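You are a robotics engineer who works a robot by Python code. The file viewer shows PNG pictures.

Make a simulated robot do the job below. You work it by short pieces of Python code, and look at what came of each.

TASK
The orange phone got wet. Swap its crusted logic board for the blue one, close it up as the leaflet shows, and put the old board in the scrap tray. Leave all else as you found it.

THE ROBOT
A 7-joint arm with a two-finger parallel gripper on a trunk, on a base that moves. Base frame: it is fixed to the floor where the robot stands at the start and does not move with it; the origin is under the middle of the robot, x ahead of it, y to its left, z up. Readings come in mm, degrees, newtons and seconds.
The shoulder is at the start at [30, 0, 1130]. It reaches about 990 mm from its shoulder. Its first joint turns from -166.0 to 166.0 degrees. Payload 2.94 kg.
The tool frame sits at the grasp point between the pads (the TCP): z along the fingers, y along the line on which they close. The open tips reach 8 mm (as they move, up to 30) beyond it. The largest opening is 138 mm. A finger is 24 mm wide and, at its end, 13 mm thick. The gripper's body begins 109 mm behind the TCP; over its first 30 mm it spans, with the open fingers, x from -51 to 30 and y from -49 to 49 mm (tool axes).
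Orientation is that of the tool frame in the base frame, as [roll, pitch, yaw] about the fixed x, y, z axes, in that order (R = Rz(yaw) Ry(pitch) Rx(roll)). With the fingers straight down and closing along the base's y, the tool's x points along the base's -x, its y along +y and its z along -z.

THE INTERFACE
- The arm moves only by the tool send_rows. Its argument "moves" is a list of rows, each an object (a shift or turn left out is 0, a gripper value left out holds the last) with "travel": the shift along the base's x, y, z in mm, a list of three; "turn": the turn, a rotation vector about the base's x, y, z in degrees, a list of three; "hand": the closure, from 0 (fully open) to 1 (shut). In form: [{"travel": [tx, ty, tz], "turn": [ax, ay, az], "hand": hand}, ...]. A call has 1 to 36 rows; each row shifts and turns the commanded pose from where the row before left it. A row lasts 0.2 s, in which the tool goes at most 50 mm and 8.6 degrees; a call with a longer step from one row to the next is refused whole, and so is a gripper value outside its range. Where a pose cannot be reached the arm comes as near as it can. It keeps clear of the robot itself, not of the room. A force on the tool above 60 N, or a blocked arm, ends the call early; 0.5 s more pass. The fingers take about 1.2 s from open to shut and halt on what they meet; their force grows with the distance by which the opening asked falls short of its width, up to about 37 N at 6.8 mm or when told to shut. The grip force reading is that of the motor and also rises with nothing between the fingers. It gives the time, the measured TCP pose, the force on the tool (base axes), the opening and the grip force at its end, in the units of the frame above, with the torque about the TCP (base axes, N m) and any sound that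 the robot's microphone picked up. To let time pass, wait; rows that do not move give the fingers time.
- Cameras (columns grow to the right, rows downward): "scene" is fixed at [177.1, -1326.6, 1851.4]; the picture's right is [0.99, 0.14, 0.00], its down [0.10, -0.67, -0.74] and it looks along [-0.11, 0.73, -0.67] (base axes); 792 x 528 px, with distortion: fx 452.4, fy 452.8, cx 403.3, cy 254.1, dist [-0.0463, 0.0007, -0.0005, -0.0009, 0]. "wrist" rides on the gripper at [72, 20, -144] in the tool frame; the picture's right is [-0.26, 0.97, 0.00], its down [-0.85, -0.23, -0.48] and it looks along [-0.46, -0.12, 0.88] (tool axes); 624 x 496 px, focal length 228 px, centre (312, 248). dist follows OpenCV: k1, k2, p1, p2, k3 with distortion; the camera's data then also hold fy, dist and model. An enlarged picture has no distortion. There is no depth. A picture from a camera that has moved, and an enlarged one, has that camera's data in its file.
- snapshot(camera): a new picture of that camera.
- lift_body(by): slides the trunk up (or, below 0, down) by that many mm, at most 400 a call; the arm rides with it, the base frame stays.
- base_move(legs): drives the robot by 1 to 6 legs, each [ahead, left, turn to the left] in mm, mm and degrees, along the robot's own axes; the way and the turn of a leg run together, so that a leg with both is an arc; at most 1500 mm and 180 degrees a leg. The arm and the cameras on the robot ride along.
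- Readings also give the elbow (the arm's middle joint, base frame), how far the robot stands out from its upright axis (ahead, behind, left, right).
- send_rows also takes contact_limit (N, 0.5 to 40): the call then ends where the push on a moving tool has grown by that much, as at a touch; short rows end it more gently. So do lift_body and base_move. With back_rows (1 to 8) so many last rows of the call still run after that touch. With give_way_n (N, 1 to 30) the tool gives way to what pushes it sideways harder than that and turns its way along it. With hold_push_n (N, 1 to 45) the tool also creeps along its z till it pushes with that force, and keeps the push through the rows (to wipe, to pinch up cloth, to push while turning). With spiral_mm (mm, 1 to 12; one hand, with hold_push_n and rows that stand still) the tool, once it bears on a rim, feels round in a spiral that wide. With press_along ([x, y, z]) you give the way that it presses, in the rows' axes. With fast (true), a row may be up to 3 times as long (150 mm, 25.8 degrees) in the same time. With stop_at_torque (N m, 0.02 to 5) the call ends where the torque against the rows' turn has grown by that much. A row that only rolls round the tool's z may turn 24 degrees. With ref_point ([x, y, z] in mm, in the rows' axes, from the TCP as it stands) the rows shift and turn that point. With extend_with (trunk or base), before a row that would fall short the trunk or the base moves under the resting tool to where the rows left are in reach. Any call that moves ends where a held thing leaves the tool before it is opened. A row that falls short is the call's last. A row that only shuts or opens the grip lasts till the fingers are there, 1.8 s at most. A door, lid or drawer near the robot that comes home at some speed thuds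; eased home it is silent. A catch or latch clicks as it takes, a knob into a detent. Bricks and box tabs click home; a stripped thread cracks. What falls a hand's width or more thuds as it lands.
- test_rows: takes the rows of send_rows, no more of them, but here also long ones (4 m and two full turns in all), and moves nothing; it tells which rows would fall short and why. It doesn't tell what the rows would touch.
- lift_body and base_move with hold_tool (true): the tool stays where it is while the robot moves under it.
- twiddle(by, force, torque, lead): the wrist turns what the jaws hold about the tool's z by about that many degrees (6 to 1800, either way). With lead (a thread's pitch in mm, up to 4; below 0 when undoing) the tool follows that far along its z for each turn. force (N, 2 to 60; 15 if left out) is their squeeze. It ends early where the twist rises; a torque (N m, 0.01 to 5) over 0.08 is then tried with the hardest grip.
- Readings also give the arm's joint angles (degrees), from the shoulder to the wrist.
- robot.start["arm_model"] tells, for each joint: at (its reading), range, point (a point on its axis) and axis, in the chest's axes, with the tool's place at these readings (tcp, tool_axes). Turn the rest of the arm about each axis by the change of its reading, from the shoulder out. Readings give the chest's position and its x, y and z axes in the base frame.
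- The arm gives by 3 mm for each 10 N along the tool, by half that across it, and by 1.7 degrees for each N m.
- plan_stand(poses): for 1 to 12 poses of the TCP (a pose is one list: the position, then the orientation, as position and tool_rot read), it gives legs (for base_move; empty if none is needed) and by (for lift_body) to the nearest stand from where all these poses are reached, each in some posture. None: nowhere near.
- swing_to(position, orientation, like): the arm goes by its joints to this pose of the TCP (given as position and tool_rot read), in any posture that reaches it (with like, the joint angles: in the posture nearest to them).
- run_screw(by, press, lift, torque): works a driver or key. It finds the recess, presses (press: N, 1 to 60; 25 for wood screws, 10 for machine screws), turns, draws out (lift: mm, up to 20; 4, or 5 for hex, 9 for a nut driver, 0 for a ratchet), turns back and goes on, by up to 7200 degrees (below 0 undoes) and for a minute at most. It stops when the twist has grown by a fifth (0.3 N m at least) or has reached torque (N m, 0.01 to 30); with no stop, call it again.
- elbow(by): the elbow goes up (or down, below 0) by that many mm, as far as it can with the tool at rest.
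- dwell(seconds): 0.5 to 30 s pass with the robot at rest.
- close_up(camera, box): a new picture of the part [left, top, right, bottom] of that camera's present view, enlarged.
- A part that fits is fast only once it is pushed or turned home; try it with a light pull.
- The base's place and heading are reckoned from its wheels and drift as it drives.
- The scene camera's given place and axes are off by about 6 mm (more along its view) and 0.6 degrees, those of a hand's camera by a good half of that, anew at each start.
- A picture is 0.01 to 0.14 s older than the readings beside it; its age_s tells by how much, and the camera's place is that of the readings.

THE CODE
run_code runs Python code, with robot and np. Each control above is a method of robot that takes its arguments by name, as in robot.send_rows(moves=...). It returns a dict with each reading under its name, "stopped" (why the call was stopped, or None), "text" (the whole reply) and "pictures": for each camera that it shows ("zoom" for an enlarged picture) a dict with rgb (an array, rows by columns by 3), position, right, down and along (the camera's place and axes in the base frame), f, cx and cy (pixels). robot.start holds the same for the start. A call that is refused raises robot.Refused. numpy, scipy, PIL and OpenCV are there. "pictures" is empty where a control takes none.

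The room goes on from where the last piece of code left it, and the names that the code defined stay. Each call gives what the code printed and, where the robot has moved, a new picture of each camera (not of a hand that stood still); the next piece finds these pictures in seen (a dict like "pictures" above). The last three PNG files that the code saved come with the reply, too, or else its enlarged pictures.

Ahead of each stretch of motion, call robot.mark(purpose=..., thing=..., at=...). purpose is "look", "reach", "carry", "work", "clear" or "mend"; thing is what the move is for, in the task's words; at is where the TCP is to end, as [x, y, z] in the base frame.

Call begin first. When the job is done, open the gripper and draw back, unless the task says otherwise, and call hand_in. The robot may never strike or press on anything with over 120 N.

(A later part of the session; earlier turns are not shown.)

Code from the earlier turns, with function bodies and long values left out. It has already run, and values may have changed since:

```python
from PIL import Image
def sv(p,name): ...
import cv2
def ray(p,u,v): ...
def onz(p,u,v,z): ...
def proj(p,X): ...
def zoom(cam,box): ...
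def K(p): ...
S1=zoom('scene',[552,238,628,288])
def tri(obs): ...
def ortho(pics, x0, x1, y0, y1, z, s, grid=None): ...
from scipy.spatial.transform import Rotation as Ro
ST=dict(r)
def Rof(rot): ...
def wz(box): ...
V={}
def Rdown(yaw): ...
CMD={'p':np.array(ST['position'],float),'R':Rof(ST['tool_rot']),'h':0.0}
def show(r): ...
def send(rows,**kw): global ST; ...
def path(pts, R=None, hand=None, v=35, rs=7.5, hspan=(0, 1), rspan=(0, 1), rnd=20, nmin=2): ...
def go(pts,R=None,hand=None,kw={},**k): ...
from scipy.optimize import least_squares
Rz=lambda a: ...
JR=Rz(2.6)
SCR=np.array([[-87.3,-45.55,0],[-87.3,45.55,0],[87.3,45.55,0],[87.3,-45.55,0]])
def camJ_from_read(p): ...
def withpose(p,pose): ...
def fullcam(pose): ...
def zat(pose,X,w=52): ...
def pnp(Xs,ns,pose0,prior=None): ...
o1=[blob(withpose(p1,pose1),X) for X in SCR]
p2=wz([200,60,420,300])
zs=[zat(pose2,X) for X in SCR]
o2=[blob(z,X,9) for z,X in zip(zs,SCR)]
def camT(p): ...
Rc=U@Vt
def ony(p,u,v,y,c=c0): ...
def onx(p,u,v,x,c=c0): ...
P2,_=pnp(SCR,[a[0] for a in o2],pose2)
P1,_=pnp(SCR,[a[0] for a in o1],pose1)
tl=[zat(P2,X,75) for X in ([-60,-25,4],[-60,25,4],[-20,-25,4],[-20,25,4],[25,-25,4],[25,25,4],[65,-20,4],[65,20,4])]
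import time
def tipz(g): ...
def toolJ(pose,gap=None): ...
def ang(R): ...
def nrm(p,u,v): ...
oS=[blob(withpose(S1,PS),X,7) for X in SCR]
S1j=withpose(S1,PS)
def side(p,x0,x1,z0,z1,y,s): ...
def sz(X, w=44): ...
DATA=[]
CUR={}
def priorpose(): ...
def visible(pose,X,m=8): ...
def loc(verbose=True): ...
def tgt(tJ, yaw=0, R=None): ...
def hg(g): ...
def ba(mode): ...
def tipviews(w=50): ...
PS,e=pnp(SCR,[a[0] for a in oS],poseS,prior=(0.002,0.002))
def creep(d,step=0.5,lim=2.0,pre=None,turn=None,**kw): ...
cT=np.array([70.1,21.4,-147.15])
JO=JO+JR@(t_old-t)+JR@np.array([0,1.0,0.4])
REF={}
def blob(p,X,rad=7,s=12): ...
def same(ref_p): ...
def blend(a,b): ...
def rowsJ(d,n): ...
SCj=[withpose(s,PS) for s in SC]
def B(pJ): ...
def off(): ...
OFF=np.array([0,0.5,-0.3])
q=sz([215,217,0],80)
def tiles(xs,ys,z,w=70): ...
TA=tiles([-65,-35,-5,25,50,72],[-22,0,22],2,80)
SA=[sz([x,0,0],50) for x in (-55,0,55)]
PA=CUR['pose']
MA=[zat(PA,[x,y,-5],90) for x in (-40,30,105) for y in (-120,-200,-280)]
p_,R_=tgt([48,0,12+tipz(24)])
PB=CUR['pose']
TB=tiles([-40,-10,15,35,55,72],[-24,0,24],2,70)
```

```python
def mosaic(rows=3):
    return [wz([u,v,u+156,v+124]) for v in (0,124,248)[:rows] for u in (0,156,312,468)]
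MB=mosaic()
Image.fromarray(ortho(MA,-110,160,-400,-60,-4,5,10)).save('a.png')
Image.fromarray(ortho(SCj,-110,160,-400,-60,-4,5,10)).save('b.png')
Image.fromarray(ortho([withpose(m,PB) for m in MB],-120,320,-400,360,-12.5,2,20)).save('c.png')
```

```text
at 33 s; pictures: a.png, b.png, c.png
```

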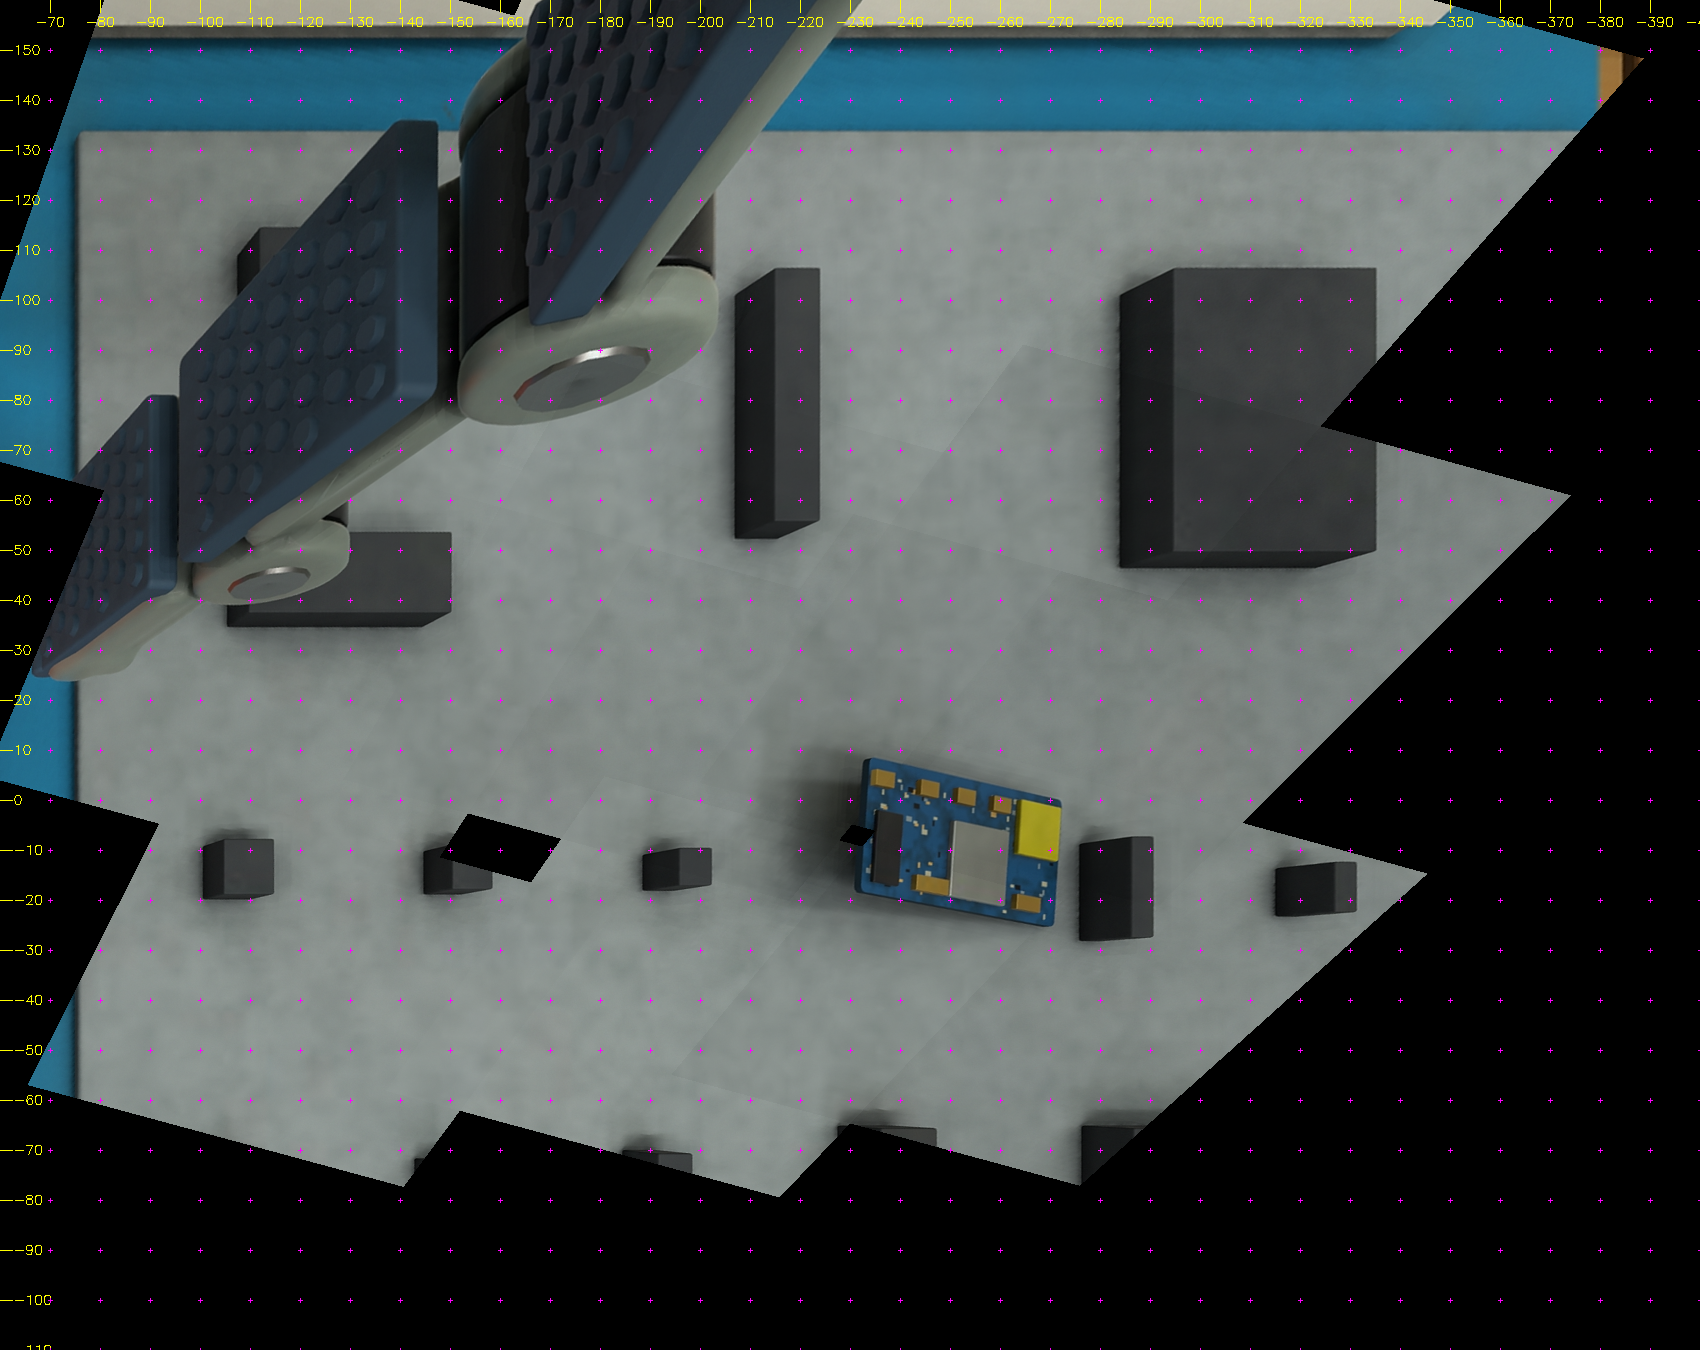

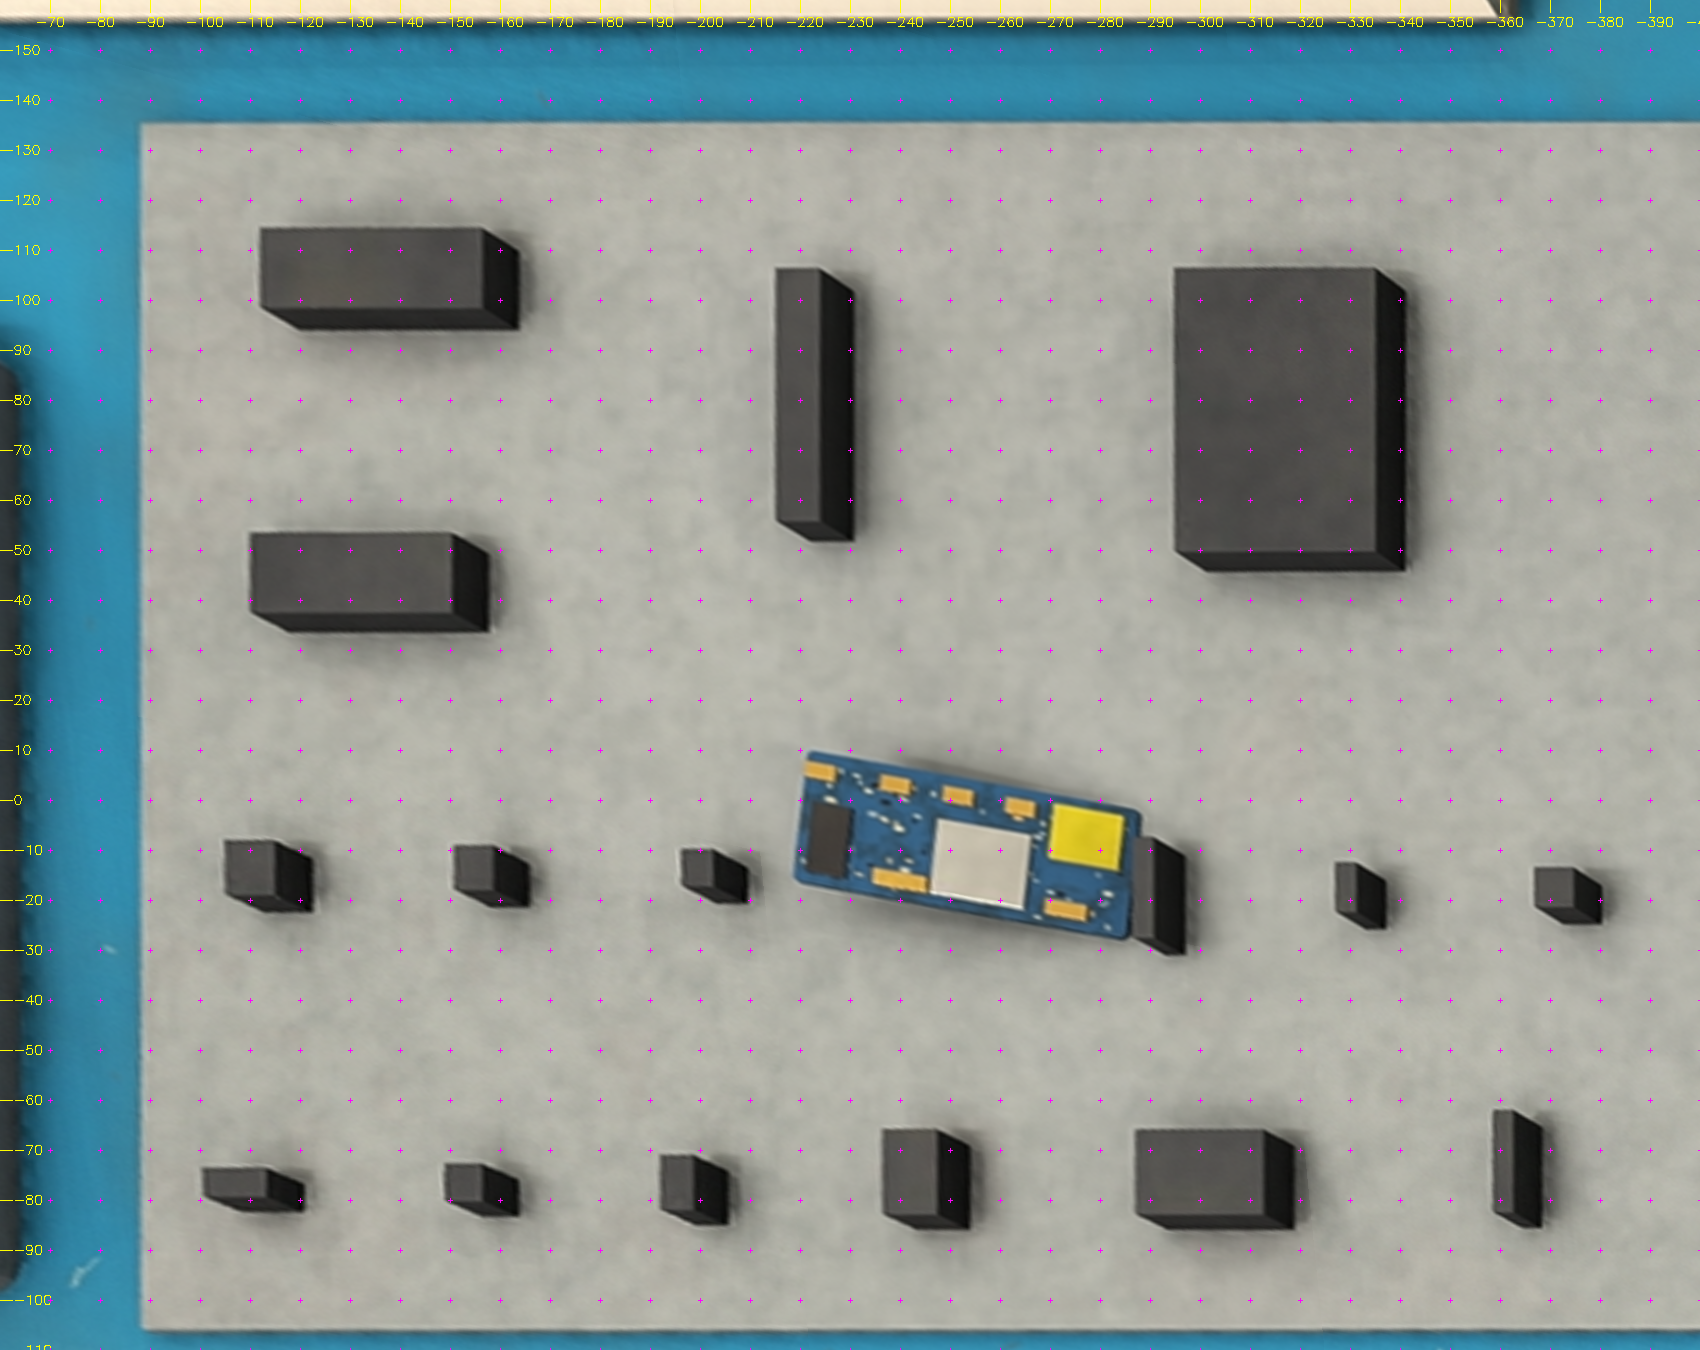

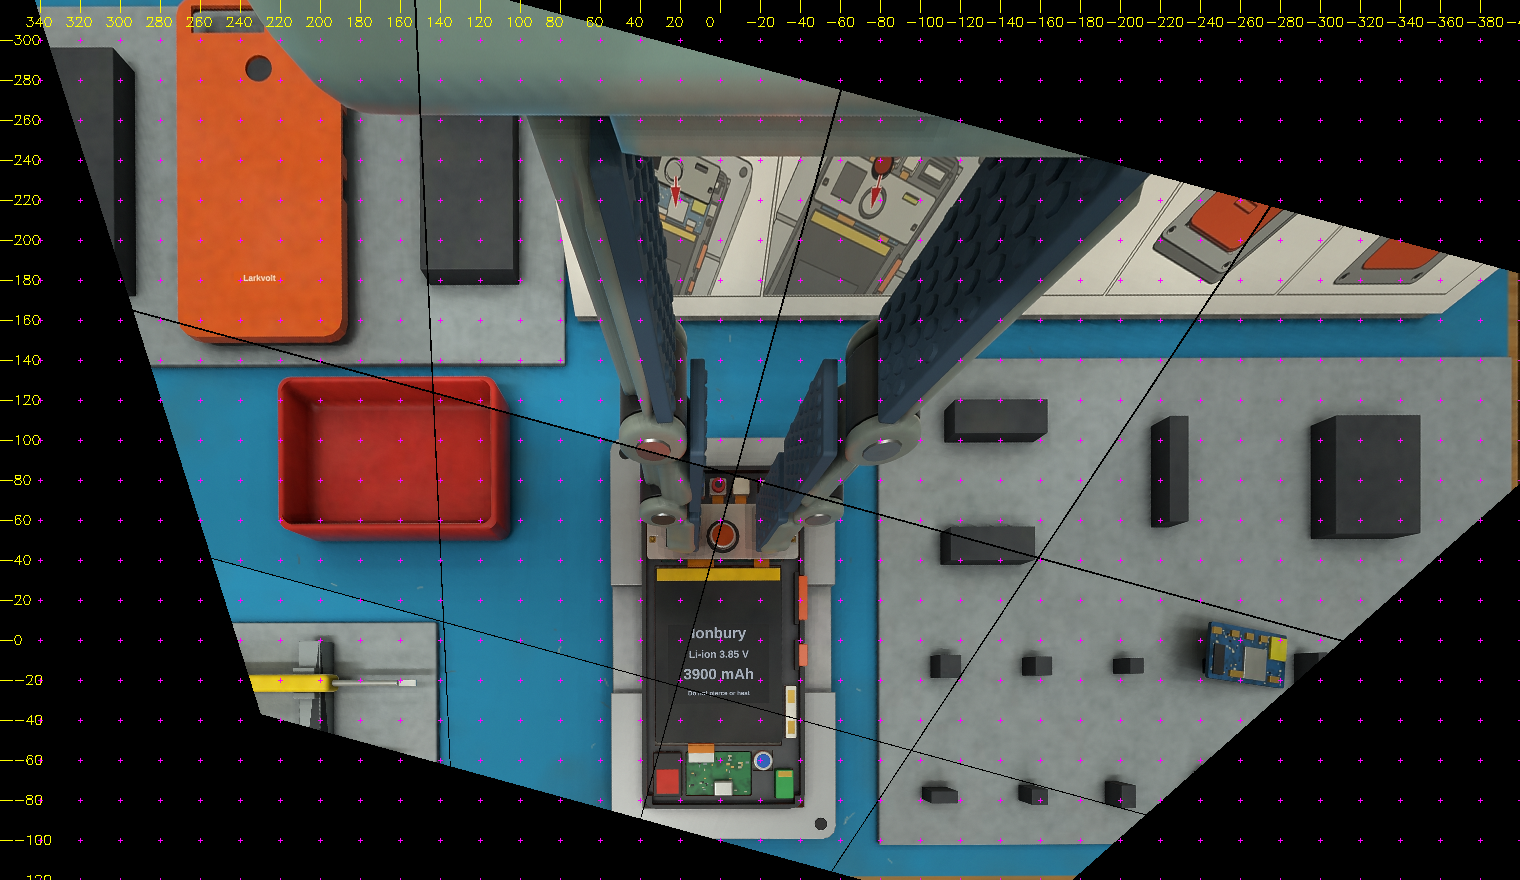

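```python
from scipy.ndimage import map_coordinates
from scipy.sparse import lil_matrix
SEG=[]  # axis the edge runs along, c, group, a, b, outward sign, kind
GZ={'jig':0.0,'ped':-4.0,'mat':-12.0}
def addseg(ax,c,g,a,b,s,kind): SEG.append(dict(ax=ax,c=c,g=g,a=min(a,b),b=max(a,b),s=s,kind=kind,c0=c))
def addbox(x0,x1,y0,y1,g='ped',m=1.0,kind='dark'):
    addseg(1,x0,g,y0+m,y1-m,-1,kind);addseg(1,x1,g,y0+m,y1-m,1,kind);addseg(0,y0,g,x0+m,x1-m,-1,kind);addseg(0,y1,g,x0+m,x1-m,1,kind)
for s in (-1,1):
    addseg(0,52.6*s,'jig',-84,-28,s,'light');addseg(0,52.6*s,'jig',28,84,s,'light');addseg(1,94.3*s,'jig',-42,42,s,'light')
PED={'P1':(98.4,114.4,-156.4,-112),'P2':(37.6,53.4,-150.2,-110),'P3':(55.8,106.4,-223.8,-215.2),'P4':(49.8,106.4,-335,-294.8),
 's1':(-18.2,-8,-114.8,-104.8),'s2':(-17,-9,-158.4,-150.6),'s3':(-16.4,-9.7,-202.3,-196.1),'t1':(-79.3,-73.3,-113.3,-100.4),'t2':(-79.8,-72.7,-156.2,-148.8),'t3':(-81.7,-70.9,-198.5,-191.9),
 't4':(-82.7,-65.7,-247.2,-236.3),'t5':(-82.8,-65.7,-312.5,-287),'L1':(177.3,278.8,99.5,144)}
for k,b in PED.items(): addbox(*b)
addseg(1,140,'mat',-370,-82,1,'light');addseg(1,-101.8,'mat',-370,-82,-1,'light');addseg(0,-79.5,'mat',-98,136,1,'light')
addseg(1,8.6,'mat',145,280,1,'light');addseg(0,142,'mat',-90,5,-1,'light');addseg(0,77.5,'mat',142,200,-1,'light');addseg(1,137.5,'mat',82,330,-1,'light')
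YW=[0.0]
def segpts(s,t,c=None,z=None,yw=None):
    t=np.atleast_1d(t).astype(float);c=s['c'] if c is None else c;z=GZ[s['g']] if z is None else z
    P=np.zeros((len(t),3));P[:,s['ax']]=t;P[:,1-s['ax']]=c;P[:,2]=z
    return P
def fingermask(gap):
    m=np.zeros((496,624),np.uint8);cam=withpose({'f':228.,'cx':312.,'cy':248.},(cT,Rc));tz=tipz(gap);g=gap/2
    for s in (-1,1):
        for bx in ([(x,s*y,z) for x in(-14,14) for y in (g-1,g+15) for z in (tz+1,tz-30)],[(x,s*y,z) for x in(-15,15) for y in (g-1,g+23) for z in (tz-24,tz-82)],
                   [(x,s*y,tz-66) for x in(-15,15) for y in (g,g+24)]+[(x,s*y,-108) for x in(-15,15) for y in (14,46)]):
            cv2.fillConvexPoly(m,cv2.convexHull(proj(cam,np.array(bx)).astype(np.int32)),1)
    cv2.fillConvexPoly(m,np.array([[0,470],[60,395],[170,370],[390,336],[510,328],[624,425],[624,496],[0,496]]),1)
    return cv2.dilate(m,np.ones((5,5)))
def edges(pics,pose,gap,L=1.0,segs=None,step=2.5,extra=None):
    out=[];fm=fingermask(gap) if gap is not None else None
    pj=[withpose(p,pose) for p in pics]
    for p in pics:
        if 'sm' not in p: p['sm']=cv2.GaussianBlur(p['rgb'].astype(np.float32),(0,0),0.7)
    segs=SEG if segs is None else segs
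    for i,s in enumerate(segs):
        if s['kind']!='any' and (pose[0][1-s['ax']]-s['c'])*s['s']>-3: continue
        n=max(2,int((s['b']-s['a'])/step));n=min(n,24)
        for X in segpts(s,np.linspace(s['a'],s['b'],n)):
            if ((X-pose[0])@pose[1][:,2])<30: continue
            if fm is not None:
                u,v=proj(fullcam(pose),X)
                if not(3<u<620 and 3<v<492) or fm[int(v),int(u)]: continue
            tt=np.zeros(3);tt[s['ax']]=1;nn=np.zeros(3);nn[1-s['ax']]=s['s']
            best=None
            for p,p0 in zip(pj,pics):
                u,v=proj(p,X);h,w=p['rgb'].shape[:2];mg=min(u,v,w-u,h-v)
                if mg>6 and (best is None or mg>best[0]): best=(mg,p,p0)
            if best is None: continue
            mg,p,p0=best;uv=proj(p,X);T=proj(p,X+tt*.5)-uv;T/=np.linalg.norm(T);N=np.array([-T[1],T[0]]);dn=(proj(p,X+nn)-uv)@N
            if dn<0: N=-N;dn=-dn
            Lp=max(3.0,L*dn);Lp=min(Lp,mg-4)
            if Lp<2: continue
            k=np.arange(-Lp-3,Lp+3.01,0.5);G=uv+k[:,None,None]*N+np.arange(-3,4)[None,:,None]*T
            pr=np.stack([map_coordinates(p0['sm'][...,c],[G[...,1],G[...,0]],order=1,mode='nearest').mean(1) for c in range(3)],-1)
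            d=pr[2:]-pr[:-2]
            if s['kind']=='dark': g=d.mean(1)
            elif s['kind']=='light': g=-d[:,0]
            else: g=d@np.array(s['w'])
            g=g.copy();g0=g.copy();g[:5]=-99;g[-5:]=-99;j=int(np.argmax(g))
            if g[j]<s.get('th',9) or j<=5 or j>=len(g)-6: continue
            w_=np.clip(g0[j-4:j+5]-0.4*g0[j],0,None);kk=(k[1:-1][j-4:j+5]*w_).sum()/w_.sum()
            q=uv+kk*N;out.append((i,(q[0]-p['cx'])/p['f'],(q[1]-p['cy'])/p['f'],X[s['ax']]))
    return np.array(out).reshape(-1,4)
def eres(E,pose,cs,zs,axs,yw=0,isj=None):
    i=E[:,0].astype(int);d=np.c_[E[:,1:3],np.ones(len(E))]@pose[1].T
    t=(zs[i]-pose[0][2])/d[:,2];P=pose[0]+d*t[:,None]
    if yw: P=np.where(isj[i][:,None],P,P@Rz(-yw).T)
    o=1-axs[i];r=P[np.arange(len(E)),o]-cs[i]
    dn=np.hypot(d[np.arange(len(E)),o],d[:,2]);rng=np.linalg.norm(P-pose[0],axis=1)
    return r*np.abs(d[:,2])/dn*200/rng   # mm at 200 mm range
def arrs(segs=None):
    segs=SEG if segs is None else segs
    return np.array([s['c'] for s in segs]),np.array([GZ[s['g']] for s in segs]),np.array([s['ax'] for s in segs])
ISJ=lambda: np.array([s['g']=='jig' for s in SEG])
def sres(v,pose):
    if not len(v['Xs']): return np.zeros(0)
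    Y=(np.array(v['Xs'])-pose[0])@pose[1];return ((Y[:,:2]/Y[:,2:]-np.array(v['ns']))*200).ravel()*6
def upd(pose,b): return (pose[0]+b[:3],Ro.from_rotvec(b[3:6]/57.3).as_matrix()@pose[1])
P1,_=pnp(SCR,[a[0] for a in o1],P1);P2,_=pnp(SCR,[a[0] for a in o2],P2)
VIEWS=[dict(pics=[V['v1_ph'],V['v1_mat'],V['v1_big']],pose=P1,gap=137.8,Xs=list(SCR),ns=[a[0] for a in o1]),
 dict(pics=tl+zs+[p2],pose=P2,gap=92.1,Xs=list(SCR),ns=[a[0] for a in o2]),
 dict(pics=TA+MA,pose=PA,gap=92,Xs=DATA[-2]['Xs'],ns=DATA[-2]['ns']),
 dict(pics=MB,pose=PB,gap=24.1,Xs=DATA[-1]['Xs'],ns=DATA[-1]['ns']),
 dict(pics=SCj,pose=PS,gap=None,Xs=list(SCR),ns=[a[0] for a in oS])]
def bundle(L=None):
    if L:
        for v in VIEWS: v['E']=edges(v['pics'],v['pose'],v['gap'],L)
    cs,zz,axs=arrs();ns=len(SEG);gi=np.array([list(GZ).index(s['g']) for s in SEG]);c0=np.array([s['c0'] for s in SEG]);isj=ISJ()
    def f(a):
        e=[(cs+a[:ns]-c0)*0.02,a[ns:ns+3]*np.array([1,.02,.02])]
        for k,v in enumerate(VIEWS):
            b=a[ns+4+6*k:ns+10+6*k];ps=upd(v['pose'],b)
            e+=[eres(v['E'],ps,cs+a[:ns],zz+a[ns:ns+3][gi],axs,YW[0]+a[ns+3]+1e-12,isj)*(3 if v['gap'] is None else 1),sres(v,ps),b*0.003]
        return np.concatenate(e)
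    o=least_squares(f,np.zeros(ns+4+6*len(VIEWS)),loss='cauchy',f_scale=0.08,max_nfev=40);a=o.x
    for s,d in zip(SEG,a[:ns]): s['c']+=d
    for g,d in zip(list(GZ)[:3],a[ns:ns+3]): GZ[g]+=d
    YW[0]+=a[ns+3]
    cs,zz,axs=arrs()
    for k,v in enumerate(VIEWS):
        b=a[ns+4+6*k:ns+10+6*k];v['pose']=upd(v['pose'],b);e=eres(v['E'],v['pose'],cs,zz,axs,YW[0]+1e-12,isj)
        print(k,len(e),'med',np.median(np.abs(e)).round(3),'inl',(np.abs(e)<.15).mean().round(2),'scr',np.abs(sres(v,v['pose'])/6).max(initial=0).round(3),b)
    print(GZ,YW)
t0=time.time();bundle(2.5);bundle(0.8);print(time.time()-t0)
print([(round(s['c0'],1),round(s['c'],2)) for s in SEG])
```

```text
0 242 med 0.008 inl 1.0 scr 0.037 [-0.105  0.362 -0.278 -0.069 -0.012  0.011]
1 131 med 0.018 inl 0.95 scr 0.19 [ 0.385  0.336  0.126 -0.057  0.083 -0.035]
2 166 med 0.008 inl 1.0 scr 0.014 [ 0.011  0.041  0.006 -0.011  0.002 -0.001]
3 240 med 0.013 inl 0.99 scr 0.003 [ 0.87   0.029  0.549  0.004  0.127 -0.18 ]
4 311 med 0.004 inl 1.0 scr 0.018 [ 0.127  1.447  0.677 -0.059 -0.    -0.003]
{'jig': np.float64(-0.1918535139030679), 'ped': np.float64(-4.58525899464737), 'mat': np.float64(-12.422093382388269)} [np.float64(0.014085556649258764)]
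0 244 med 0.009 inl 1.0 scr 0.034 [-0.013 -0.019  0.019  0.004 -0.002 -0.   ]
1 131 med 0.018 inl 0.95 scr 0.183 [ 0.016 -0.016  0.02   0.003  0.005  0.003]
2 165 med 0.008 inl 1.0 scr 0.013 [ 0.005 -0.003  0.002  0.001  0.001 -0.   ]
3 249 med 0.011 inl 0.99 scr 0.003 [-0.011 -0.014  0.     0.003 -0.003 -0.001]
4 311 med 0.004 inl 1.0 scr 0.02 [-0.198  0.337  0.222 -0.014 -0.002 -0.009]
{'jig': np.float64(-0.21917809702969412), 'ped': np.float64(-4.627635550910583), 'mat': np.float64(-12.423680391399884)} [np.float64(0.01253112596051229)]
6.710233926773071
[(-52.6, np.float64(-52.77)), (-52.6, np.float64(-52.8)), (-94.3, np.float64(-94.49)), (52.6, np.float64(52.75)), (52.6, np.float64(52.83)), (94.3, np.float64(94.39)), (98.4, np.float64(98.4)), (114.4, np.float64(115.06)), (-156.4, np.float64(-156.94)), (-112, np.float64(-111.15)), (37.6, np.float64(37.6)), (53.4, np.float64(53.98)), (-150.2, np.float64(-150.8)), (-110, np.float64(-109.32)), (55.8, np.float64(55.8)), (106.4, np.float64(106.89)), (-223.8, np.float64(-224.71)), (-215.2, np.float64(-214.2)), (49.8, np.float64(49.8)), (106.4, np.float64(106.95)), (-335, np.float64(-336.31)), (-294.8, np.float64(-293.8)), (-18.2, np.float64(-18.2)), (-8, np.float64(-7.62)), (-114.8, np.float64(-115.14)), (-104.8, np.float64(-104.17)), (-17, np.float64(-17.0)), (-9, np.float64(-8.69)), (-158.4, np.float64(-158.97)), (-150.6, np.float64(-149.91)), (-16.4, np.float64(-16.4)), (-9.7, np.float64(-9.41)), (-202.3, np.float64(-203.01)), (-196.1, np.float64(-195.42)), (-79.3, np.float64(-79.35)), (-73.3, np.float64(-73.15)), (-113.3, np.float64(-113.49)), (-100.4, np.float64(-99.8)), (-79.8, np.float64(-80.2)), (-72.7, np.float64(-72.34)), (-156.2, np.float64(-156.78)), (-148.8, np.float64(-148.1)), (-81.7, np.float64(-81.93)), (-70.9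, np.float64(-70.63)), (-198.5, np.float64(-199.13)), (-191.9, np.float64(-191.13)), (-82.7, np.float64(-82.7)), (-65.7, np.float64(-65.52)), (-247.2, np.float64(-248.08)), (-236.3, np.float64(-235.71)), (-82.8, np.float64(-82.8)), (-65.7, np.float64(-65.37)), (-312.5, np.float64(-313.51)), (-287, np.float64(-285.83)), (177.3, np.float64(177.3)), (278.8, np.float64(279.79)), (99.5, np.float64(99.36)), (144, np.float64(144.59)), (140, np.float64(140.93)), (-101.8, np.float64(-102.46)), (-79.5, np.float64(-79.35)), (8.6, np.float64(9.92)), (142, np.float64(142.0)), (77.5, np.float64(77.33)), (137.5, np.float64(137.5))]
at 33 s; pictures: none, as the robot has not moved
```

```python
a_=wz([140,0,452,248]);b_=wz([220,40,298,102]);c_=wz([200,20,356,144])
for lo,hi in((a_,b_),(c_,b_)):
    M=K(lo)@np.linalg.inv(K(hi));w_=cv2.warpPerspective(lo['rgb'],M,(624,496),flags=cv2.INTER_CUBIC|cv2.WARP_INVERSE_MAP)
    g1=cv2.GaussianBlur(hi['rgb'].mean(2).astype(np.float32),(0,0),4);g2=cv2.GaussianBlur(w_.mean(2).astype(np.float32),(0,0),3.5)
    cc,Wm=cv2.findTransformECC(g1,g2,np.eye(2,3,dtype=np.float32),cv2.MOTION_TRANSLATION)
    k=hi['f']/lo['f'];print(k,cc,Wm[:,2],Wm[:,2]/(k-1))
```

```text
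4.0 0.9926696853204156 [-1.73 -1.62] [-0.577 -0.54 ]
2.0 0.9969704249512978 [-0.565 -0.444] [-0.565 -0.444]
at 33 s; pictures: 239_zoom.png, 240_zoom.png, 241_zoom.png
```

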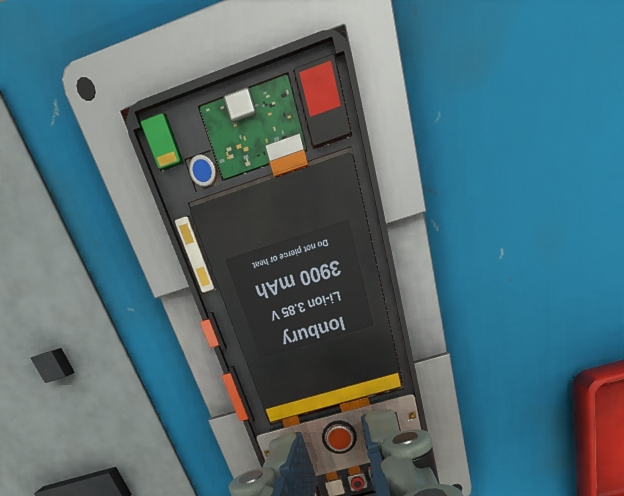

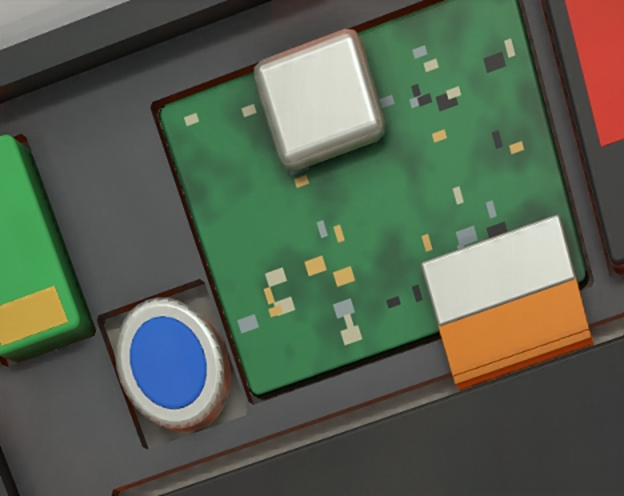

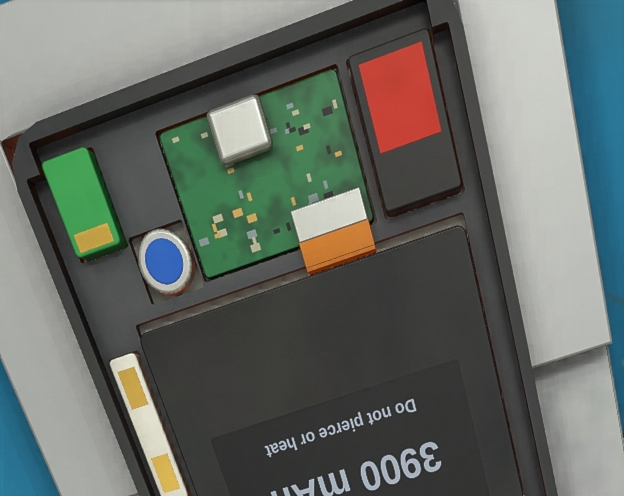

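```python
def fixc(p):
    if not p.get('fx_'): p['cx']=p['cx']-0.5;p['cy']=p['cy']-0.5;p['fx_']=True
    return p
_wz=wz;_zoom=zoom
def wz(box): return fixc(_wz(box))
def zoom(cam,box): return fixc(dict(_zoom(cam,box)))
for lst in [v['pics'] for v in VIEWS]+[TB,SA,REF['cover']['pics'],[REF['cover']['after']],[S1,S1j]]:
    for p in lst: fixc(p)
for v,f_ in zip(VIEWS,[780,2700,2700,2700,4585]): v['ns']=[n+0.5/f_ for n in v['ns']]
VIEWS[1]['pics']=tl+zs
GZ.update(ped=-4.0,mat=-12.0,jig=-0.1)
for s in SEG: s['c']=s['c0']
SV=VIEWS.pop()
def bundle(L=None):
    if L:
        for v in VIEWS: v['E']=edges(v['pics'],v['pose'],v['gap'],L)
    cs,zz,axs=arrs();ns=len(SEG);gi=np.array([list(GZ).index(s['g']) for s in SEG]);c0=np.array([s['c0'] for s in SEG]);isj=ISJ()
    z0=np.array([GZ[g] for g in list(GZ)[:3]])-np.array([-0.1,-4,-12])
    def f(a):
        e=[(cs+a[:ns]-c0)*0.01,(z0+a[ns:ns+3])*0.3]
        for k,v in enumerate(VIEWS):
            b=a[ns+4+6*k:ns+10+6*k];ps=upd(v['pose'],b);r=eres(v['E'],ps,cs+a[:ns],zz+a[ns:ns+3][gi],axs,YW[0]+a[ns+3]+1e-12,isj)
            e+=[np.sign(r)*0.06*np.sqrt(np.log1p((r/0.06)**2)),sres(v,ps)*.5,b*0.003]
        return np.concatenate(e)
    o=least_squares(f,np.zeros(ns+4+6*len(VIEWS)),max_nfev=40);a=o.x
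    for s,d in zip(SEG,a[:ns]): s['c']+=d
    for g,d in zip(list(GZ)[:3],a[ns:ns+3]): GZ[g]+=d
    YW[0]+=a[ns+3]
    cs,zz,axs=arrs()
    for k,v in enumerate(VIEWS):
        b=a[ns+4+6*k:ns+10+6*k];v['pose']=upd(v['pose'],b);e=eres(v['E'],v['pose'],cs,zz,axs,YW[0]+1e-12,isj)
        print(k,len(e),'med',np.median(np.abs(e)).round(3),'inl',(np.abs(e)<.15).mean().round(2),'scr',np.abs(sres(v,v['pose'])/6).max(initial=0).round(3),b)
    for i,s in enumerate(SEG): s['n']=sum(int((v['E'][:,0]==i).sum()) for v in VIEWS)
    print(GZ,YW)
for v in VIEWS[:3]: v['pose'],_=pnp(SCR,v['ns'],v['pose'])
bundle(2.5);bundle(0.8)
print([(round(s['c0'],1),round(float(s['c']),2),s['n']) for s in SEG])
def fitpose(v,pose,Ls=(3.0,0.8),pr=None):
    cs,zz,axs=arrs();isj=ISJ();w=np.array([1.0 if s.get('n',0)>=2 else 0.1 for s in SEG])
    for L in Ls:
        E=edges(v['pics'],pose,v['gap'],L);v['E']=E
        for sc in ((1.0,0.25,0.06) if L>1.5 else (0.06,)):
            def f(b):
                ps=upd(pose,b);r=eres(E,ps,cs,zz,axs,YW[0]+1e-12,isj)
                return np.r_[np.sign(r)*sc*np.sqrt(np.log1p((r/sc)**2))*w[E[:,0].astype(int)],sres(v,ps)*.5,b*0.003]
            o=least_squares(f,np.zeros(6));pose=upd(pose,o.x)
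    r=eres(E,pose,cs,zz,axs,YW[0]+1e-12,isj);v['pose']=pose;v['res']=r
    return pose
def loc(verbose=True,keep=False):
    pr=priorpose();Xs=[];ns=[];fm=fingermask(ST['finger_gap'])
    pics=mosaic()
    v=dict(pics=pics,gap=ST['finger_gap'],Xs=[],ns=[])
    pose=fitpose(v,pr,(3.0,1.6))
    for X in SCR:
        if visible(pose,X,5):
            c=[p for p in pics if np.all(np.abs(proj(withpose(p,pose),X)-[312,248])<[290,226])]
            o=blob(withpose(c[0],pose),X,5) if c else None
            if o: v['Xs'].append(X);v['ns'].append(o[0])
    pose=fitpose(v,pose,(0.8,))
    t,R,tip=toolJ(pose);t0,R0,_=toolJ(pr)
    CUR.update(pose=pose,t=t,R=R,tip=tip,v=v,pics=[withpose(p,pose) for p in pics])
    DATA.append(dict(pos=ST['position'],rot=ST['tool_rot'],cmd=CMD['p'].copy(),cR=CMD['R'].copy(),pose=pose,q=ST['joint angles']))
    if keep: VIEWS.append(v)
    if verbose: print('edges',len(v['res']),'med %.3f inl %.2f'%(np.median(np.abs(v['res'])),(np.abs(v['res'])<.15).mean()),'scr',len(v['Xs']),'TCP',t,'ang',ang(R),'tip',tip,'| read-vis',t0-t,ang(R0)-ang(R))
    return pose
PA=VIEWS[2]['pose'];PB=loc()
PS,e=pnp(SCR,SV['ns'],PS,prior=(0.002,0.002));SV['pose']=PS;PS=fitpose(SV,PS,(2.0,1.0));print(PS[0],np.median(np.abs(SV['res'])))
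TA=[withpose(p,PA) for p in TA];TB=[withpose(p,PB) for p in TB];SA=[withpose(p,PS) for p in SA];SCj=[withpose(p,PS) for p in SCj]
sv(TB[10],'a.png')
```

```text
0 242 med 0.009 inl 1.0 scr 0.015 [ 0.019  0.08  -0.082 -0.018  0.002  0.005]
1 98 med 0.007 inl 1.0 scr 0.017 [-0.064 -0.071 -0.03   0.02  -0.015  0.001]
2 167 med 0.006 inl 0.99 scr 0.014 [-0.033  0.002 -0.004 -0.001 -0.008 -0.002]
3 248 med 0.008 inl 0.99 scr 0.006 [ 0.115 -0.002 -0.068 -0.015  0.035 -0.026]
{'jig': np.float64(-0.26525455926048613), 'ped': np.float64(-3.999371870606238), 'mat': np.float64(-12.276789422848399)} [np.float64(-0.01044950162574713)]
0 242 med 0.008 inl 1.0 scr 0.016 [-0.025  0.002 -0.008 -0.001 -0.003  0.002]
1 98 med 0.007 inl 1.0 scr 0.017 [-0.001  0.001 -0.    -0.    -0.    -0.   ]
2 165 med 0.005 inl 1.0 scr 0.015 [-0.002  0.002 -0.001 -0.001 -0.001 -0.   ]
3 249 med 0.008 inl 0.99 scr 0.005 [-0.015 -0.001 -0.006 -0.    -0.003  0.001]
{'jig': np.float64(-0.2650905302451902), 'ped': np.float64(-4.002441474667573), 'mat': np.float64(-12.26781199205669)} [np.float64(-0.008749219151327505)]
[(-52.6, -52.77, 84), (-52.6, -52.81, 51), (-94.3, -94.44, 46), (52.6, 52.78, 58), (52.6, 52.82, 24), (94.3, 94.46, 74), (98.4, 98.4, 0), (114.4, 114.74, 6), (-156.4, -156.3, 5), (-112, -112.0, 0), (37.6, 37.6, 0), (53.4, 53.9, 14), (-150.2, -150.23, 9), (-110, -110.0, 0), (55.8, 55.8, 0), (106.4, 106.61, 4), (-223.8, -223.9, 44), (-215.2, -215.2, 0), (49.8, 49.8, 0), (106.4, 106.64, 39), (-335, -335.19, 57), (-294.8, -294.8, 0), (-18.2, -18.2, 0), (-8, -7.59, 7), (-114.8, -114.71, 8), (-104.8, -104.8, 0), (-17, -17.0, 0), (-9, -8.6, 4), (-158.4, -158.41, 5), (-150.6, -150.6, 0), (-16.4, -16.4, 0), (-9.7, -9.37, 6), (-202.3, -202.31, 6), (-196.1, -196.1, 0), (-79.3, -79.09, 4), (-73.3, -73.11,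 2), (-113.3, -113.09, 4), (-100.4, -100.4, 0), (-79.8, -79.95, 2), (-72.7, -72.24, 2), (-156.2, -156.24, 4), (-148.8, -148.8, 0), (-81.7, -81.67, 1), (-70.9, -70.54, 2), (-198.5, -198.47, 7), (-191.9, -191.9, 0), (-82.7, -82.7, 0), (-65.7, -65.4, 3), (-247.2, -247.29, 7), (-236.3, -236.3, 0), (-82.8, -82.8, 0), (-65.7, -65.32, 7), (-312.5, -312.56, 6), (-287, -287.0, 0), (177.3, 177.3, 0), (278.8, 279.14, 17), (99.5, 99.48, 23), (144, 144.11, 10), (140, 140.91, 30), (-101.8, -102.35, 32), (-79.5, -79.5, 0), (8.6, 9.96, 17), (142, 142.0, 0), (77.5, 77.39, 23), (137.5, 137.5, 0)]
edges 249 med 0.008 inl 0.99 scr 1 TCP [48.581 -0.111 42.011] ang [-0.11   0.24  -0.401] tip [48.455 -0.169 12.021] | read-vis [-1.358  0.398 -0.063] [ 0.011 -0.14   0.201]
[ -490.978 -1119.99    992.741] 0.009747052173324005
at 33 s; pictures: a.png
```

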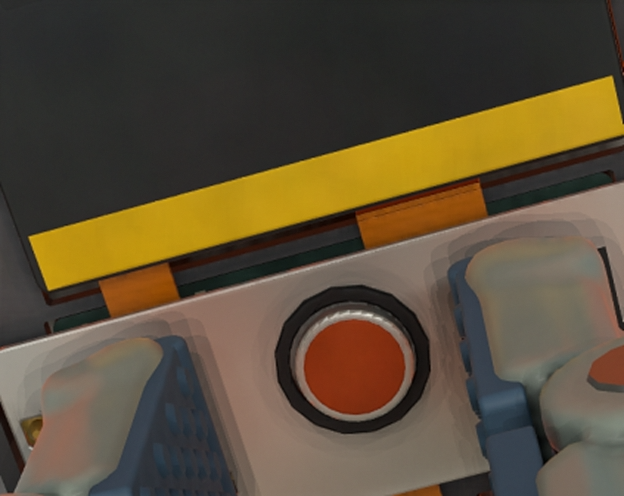

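```python
def bestpic(pics,X):
    b=None
    for p in pics:
        u,v=proj(p,X);h,w=p['rgb'].shape[:2];m=min(u,v,w-u,h-v)/p['f']*np.linalg.norm(np.array(X)-p['position'])
        if b is None or m>b[0]: b=(m,p)
    return b[1]
def patch(p,c,hx,hy,z,s=10): return ortho([p],c[0]-hx,c[0]+hx,c[1]-hy,c[1]+hy,z,s)
def height(A,Bp,c,hx,hy,z0=-3,z1=6,name=''):
    # c: place as seen in the z=2 top view of A
    a=bestpic(A,[*c,2]);b=bestpic(Bp,[*c,2]);out=[];zs_=np.arange(z0,z1,0.1)
    for z in zs_:
        cc=a['position']+(np.array([*c,2])-a['position'])*(a['position'][2]-z)/(a['position'][2]-2)
        ia=cv2.GaussianBlur(patch(a,cc,hx,hy,z).astype(np.float32),(0,0),3);ib=cv2.GaussianBlur(patch(b,cc,hx,hy,z).astype(np.float32),(0,0),2)
        ga=np.r_[np.diff(ia,axis=0).ravel(),np.diff(ia,axis=1).ravel()];gb=np.r_[np.diff(ib,axis=0).ravel(),np.diff(ib,axis=1).ravel()]
        out.append((ga@gb/np.linalg.norm(ga)/np.linalg.norm(gb),z,cc))
    s,z,cc=max(out,key=lambda t:t[0]);print('%-14s z %.2f ncc %.2f at'%(name,z,s),cc[:2]);return z
for nm,c,hx,hy in [('tape',(29.7,-24),4,3.5),('batt text',(-16,3),5,12),('plate edge',(41,-33),2.5,2.5),('slot',(56.8,-20),2.5,6),('white cam',(71,-8.3),4.5,4.6),('red lens',(71.7,2.2),2.5,2.5),('earpiece',(71,-24),3,7),('tail',(64,-8.2),1.2,4),('batt tail',(35,-17.8),1.2,5),('green',(-60,-5),4,6),('usb',(-70,0.3),3,5),('flexcon',(-55.5,10.5),1.5,7),('flex',(-51.5,10.5),1,7),('speaker',(-66,26),6,6),('motor',(-57.3,-18.3),4,4),('key',(19,-37),9,2.6),('ant',(-27,-31.3),4,2.4)]:
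    height(TA,SA,c,hx,hy,name=nm)
S0=[sz([48,0,3],40)]
for nm,c,hx,hy in [('sensor',(48,0.3),5.5,5.5),('lensY',(71.7,25.8),4,4),('lensB',(71.7,13),3,3),('rim',(79,-10),2,4),('graphite',(44,26),3,2),('plate far',(62,0),1.5,6),('red lens',(71.7,2.2),2.5,2.5)]:
    height(TA,TB,c,hx,hy,name='w-w '+nm)
Image.fromarray(np.hstack([patch(bestpic(T,[47,0,3]),(47,0),11,11,2.8,28) for T in (TA,TB)])).save('a.png')
```

```text
tape           z 2.90 ncc 0.88 at [ 29.363 -23.811]
batt text      z 3.00 ncc 0.92 at [-16.159   3.082]
plate edge     z 2.90 ncc 0.96 at [ 40.615 -32.773]
slot           z 2.40 ncc 0.78 at [ 56.599 -19.924]
white cam      z 2.90 ncc 0.94 at [70.488 -8.178]
red lens       z 4.60 ncc 0.88 at [70.211  2.424]
earpiece       z 1.80 ncc 0.96 at [ 71.114 -24.042]
tail           z 1.30 ncc 0.88 at [64.375 -8.295]
batt tail      z 1.40 ncc 0.91 at [ 35.24  -17.908]
green          z 0.30 ncc 0.89 at [-60.083  -5.204]
usb            z 2.30 ncc 0.73 at [-69.971   0.329]
flexcon        z 1.30 ncc 0.93 at [-55.519  10.467]
flex           z 1.40 ncc 0.86 at [-51.505  10.472]
speaker        z 3.00 ncc 0.89 at [-65.923  25.974]
motor          z 1.40 ncc 0.80 at [-57.322 -18.41 ]
key            z 3.00 ncc 0.86 at [ 18.676 -36.729]
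ant            z 1.90 ncc 0.56 at [-26.989 -31.324]
w-w sensor     z 4.40 ncc 0.94 at [46.894  0.528]
w-w lensY      z -2.30 ncc -0.08 at [74.162 25.909]
w-w lensB      z 5.90 ncc -0.06 at [69.467 13.137]
w-w rim        z 2.40 ncc 0.96 at [78.757 -9.943]
w-w graphite   z 2.00 ncc 0.51 at [44. 26.]
w-w plate far  z 1.10 ncc 0.94 at [62.474 -0.087]
w-w red lens   z 3.60 ncc 0.93 at [70.784  2.338]
at 33 s; pictures: a.png
```

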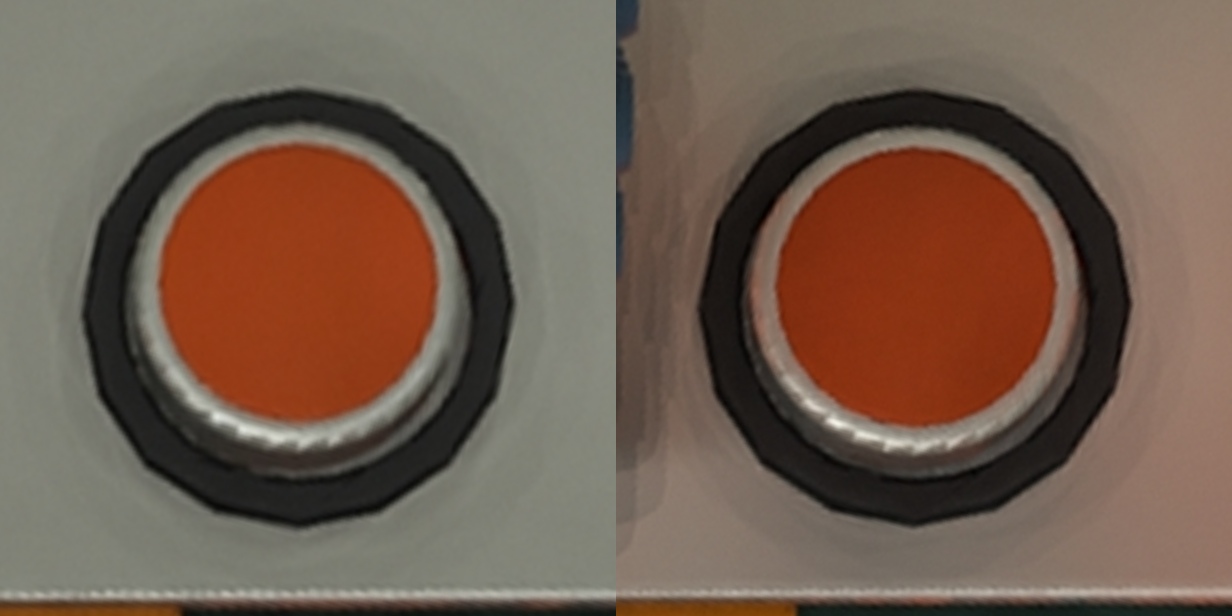

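```python
def measure(pics,pose,ax,c,z,a,b,s,w,L=1.2,gap=None,th=6,step=1.0,verbose=True,name=''):
    GZ['tmp']=z;sg=[dict(ax=ax,c=c,g='tmp',a=a,b=b,s=s,kind='any',w=w,th=th)]
    E=edges(pics,pose,gap,L,sg,step)
    if len(E)<2: print(name,'none');return None
    d=np.c_[E[:,1:3],np.ones(len(E))]@pose[1].T;P=pose[0]+d*((z-pose[0][2])/d[:,2])[:,None]
    t=P[:,ax];o=P[:,1-ax];m=np.abs(o-np.median(o))<0.6
    for _ in range(3):
        k=np.polyfit(t[m]-(a+b)/2,o[m],1);r_=o-np.polyval(k,t-(a+b)/2);m=np.abs(r_)<max(0.04,2.5*np.median(np.abs(r_)))
    yaw=np.degrees(k[0])*(1 if ax==0 else -1)
    if verbose: print(name,'c %.2f yaw %.2f n %d/%d sd %.3f'%(k[1],yaw,m.sum(),len(m),r_[m].std()))
    return k[1],yaw,(a+b)/2
rp=REF['cover'];wO=[-1,0,1]
for s in (-1,1):
    for a,b in ((-68,-48),(52,70)): measure(rp['pics'],rp['pose'],0,38.9*s,4.6,a,b,s,wO,name='side %d %d'%(s,a))
measure(rp['pics'],rp['pose'],1,80.5,4.6,-28,28,1,wO,name='far');measure(rp['pics'],rp['pose'],1,-80.5,4.6,-28,28,-1,wO,name='near')
print(rp['t'],ang(rp['R']))
sv(TB[10],'a.png')
```

```text
side -1 -68 c -38.64 yaw -0.10 n 20/20 sd 0.002
side -1 52 c -38.79 yaw -0.09 n 18/18 sd 0.002
side 1 -68 c 39.36 yaw -0.08 n 20/20 sd 0.002
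side 1 52 c 39.21 yaw -0.09 n 18/18 sd 0.003
far c 80.80 yaw -0.07 n 24/24 sd 0.004
near c -80.52 yaw -0.02 n 6/9 sd 0.013
[-27.522   0.282  26.826] [-0.031  0.041  0.007]
at 33 s; pictures: a.png
```

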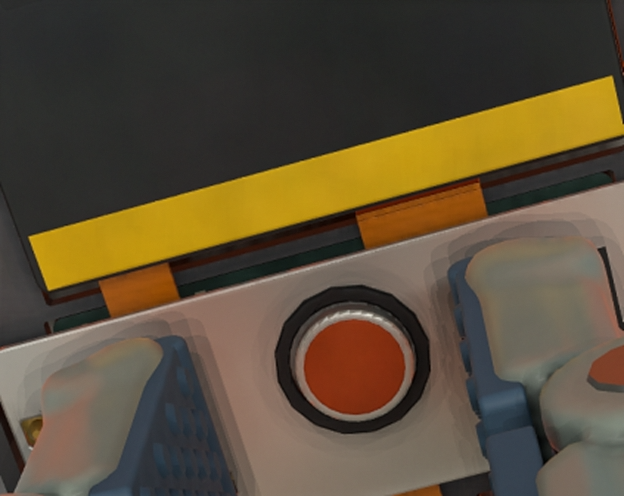

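```python
tp=np.array([0,0,26.0]);Yc=Rc.T@(tp+[0,0.05,0]-cT)
dl=np.diag([-1.,1,-1])@np.array([0.035,-0.21,-0.085]);Rc=Ro.from_rotvec(-dl,degrees=True).as_matrix()@Rc;cT=tp-Rc@Yc;print(cT)
JR=Rz(2.87)
def refit_J():
    global JO
    d=np.array([np.array(x['pos'])-JR@toolJ(x['pose'])[0] for x in DATA if np.abs(toolJ(x['pose'])[0][:2]).max()<120]);JO=d.mean(0);print('JO',JO,d.std(0))
refit_J()
def recur():
    t,R,tip=toolJ(CUR['pose']);CUR.update(t=t,R=R,tip=tip)
recur();print(CUR['t'],ang(CUR['R']))
REF['cover']['t'],REF['cover']['R'],_=toolJ(REF['cover']['pose'])
p_,R_=tgt([47.5,0.33,5.4+tipz(19.5)])
robot.mark(purpose='reach',thing='shield plate with the fingerprint sensor',at=(p_-[0,0,2.5]).tolist())
r=send(path([p_],R_,hand=hg(19.5),nmin=4)+[{'travel':[0,0,-0.4]} for _ in range(14)],contact_limit=3.0)
loc()
Image.fromarray(tipviews(60)).save('b.png')
```

```text
[  69.497   21.352 -147.393]
JO [ 612.111 -187.678  866.085] [0.468 0.529 0.644]
[48.486 -0.076 42.011] [-0.076  0.03  -0.486]
t 36.7 pos [657.8, -185.3, 895.8] rot [180.0, 0.0, -176.7] F [0.3, 0.8, 1.9] M [0.04, 0.0, -0.02] gap 19.2 grip 0.1 stop None | cmd [ 658.612 -184.648  895.241]
   >> joints allow a turn about the tool's z of: [230.0, -210.0]
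edges 234 med 0.008 inl 1.00 scr 1 TCP [47.619  0.352 30.371] ang [-0.055 -0.114  0.467] tip [47.679  0.323  0.456] | read-vis [-1.868 -0.265 -0.656] [ 0.055  0.114 -0.037]
at 37 s; pictures: scene, wrist, b.png
```

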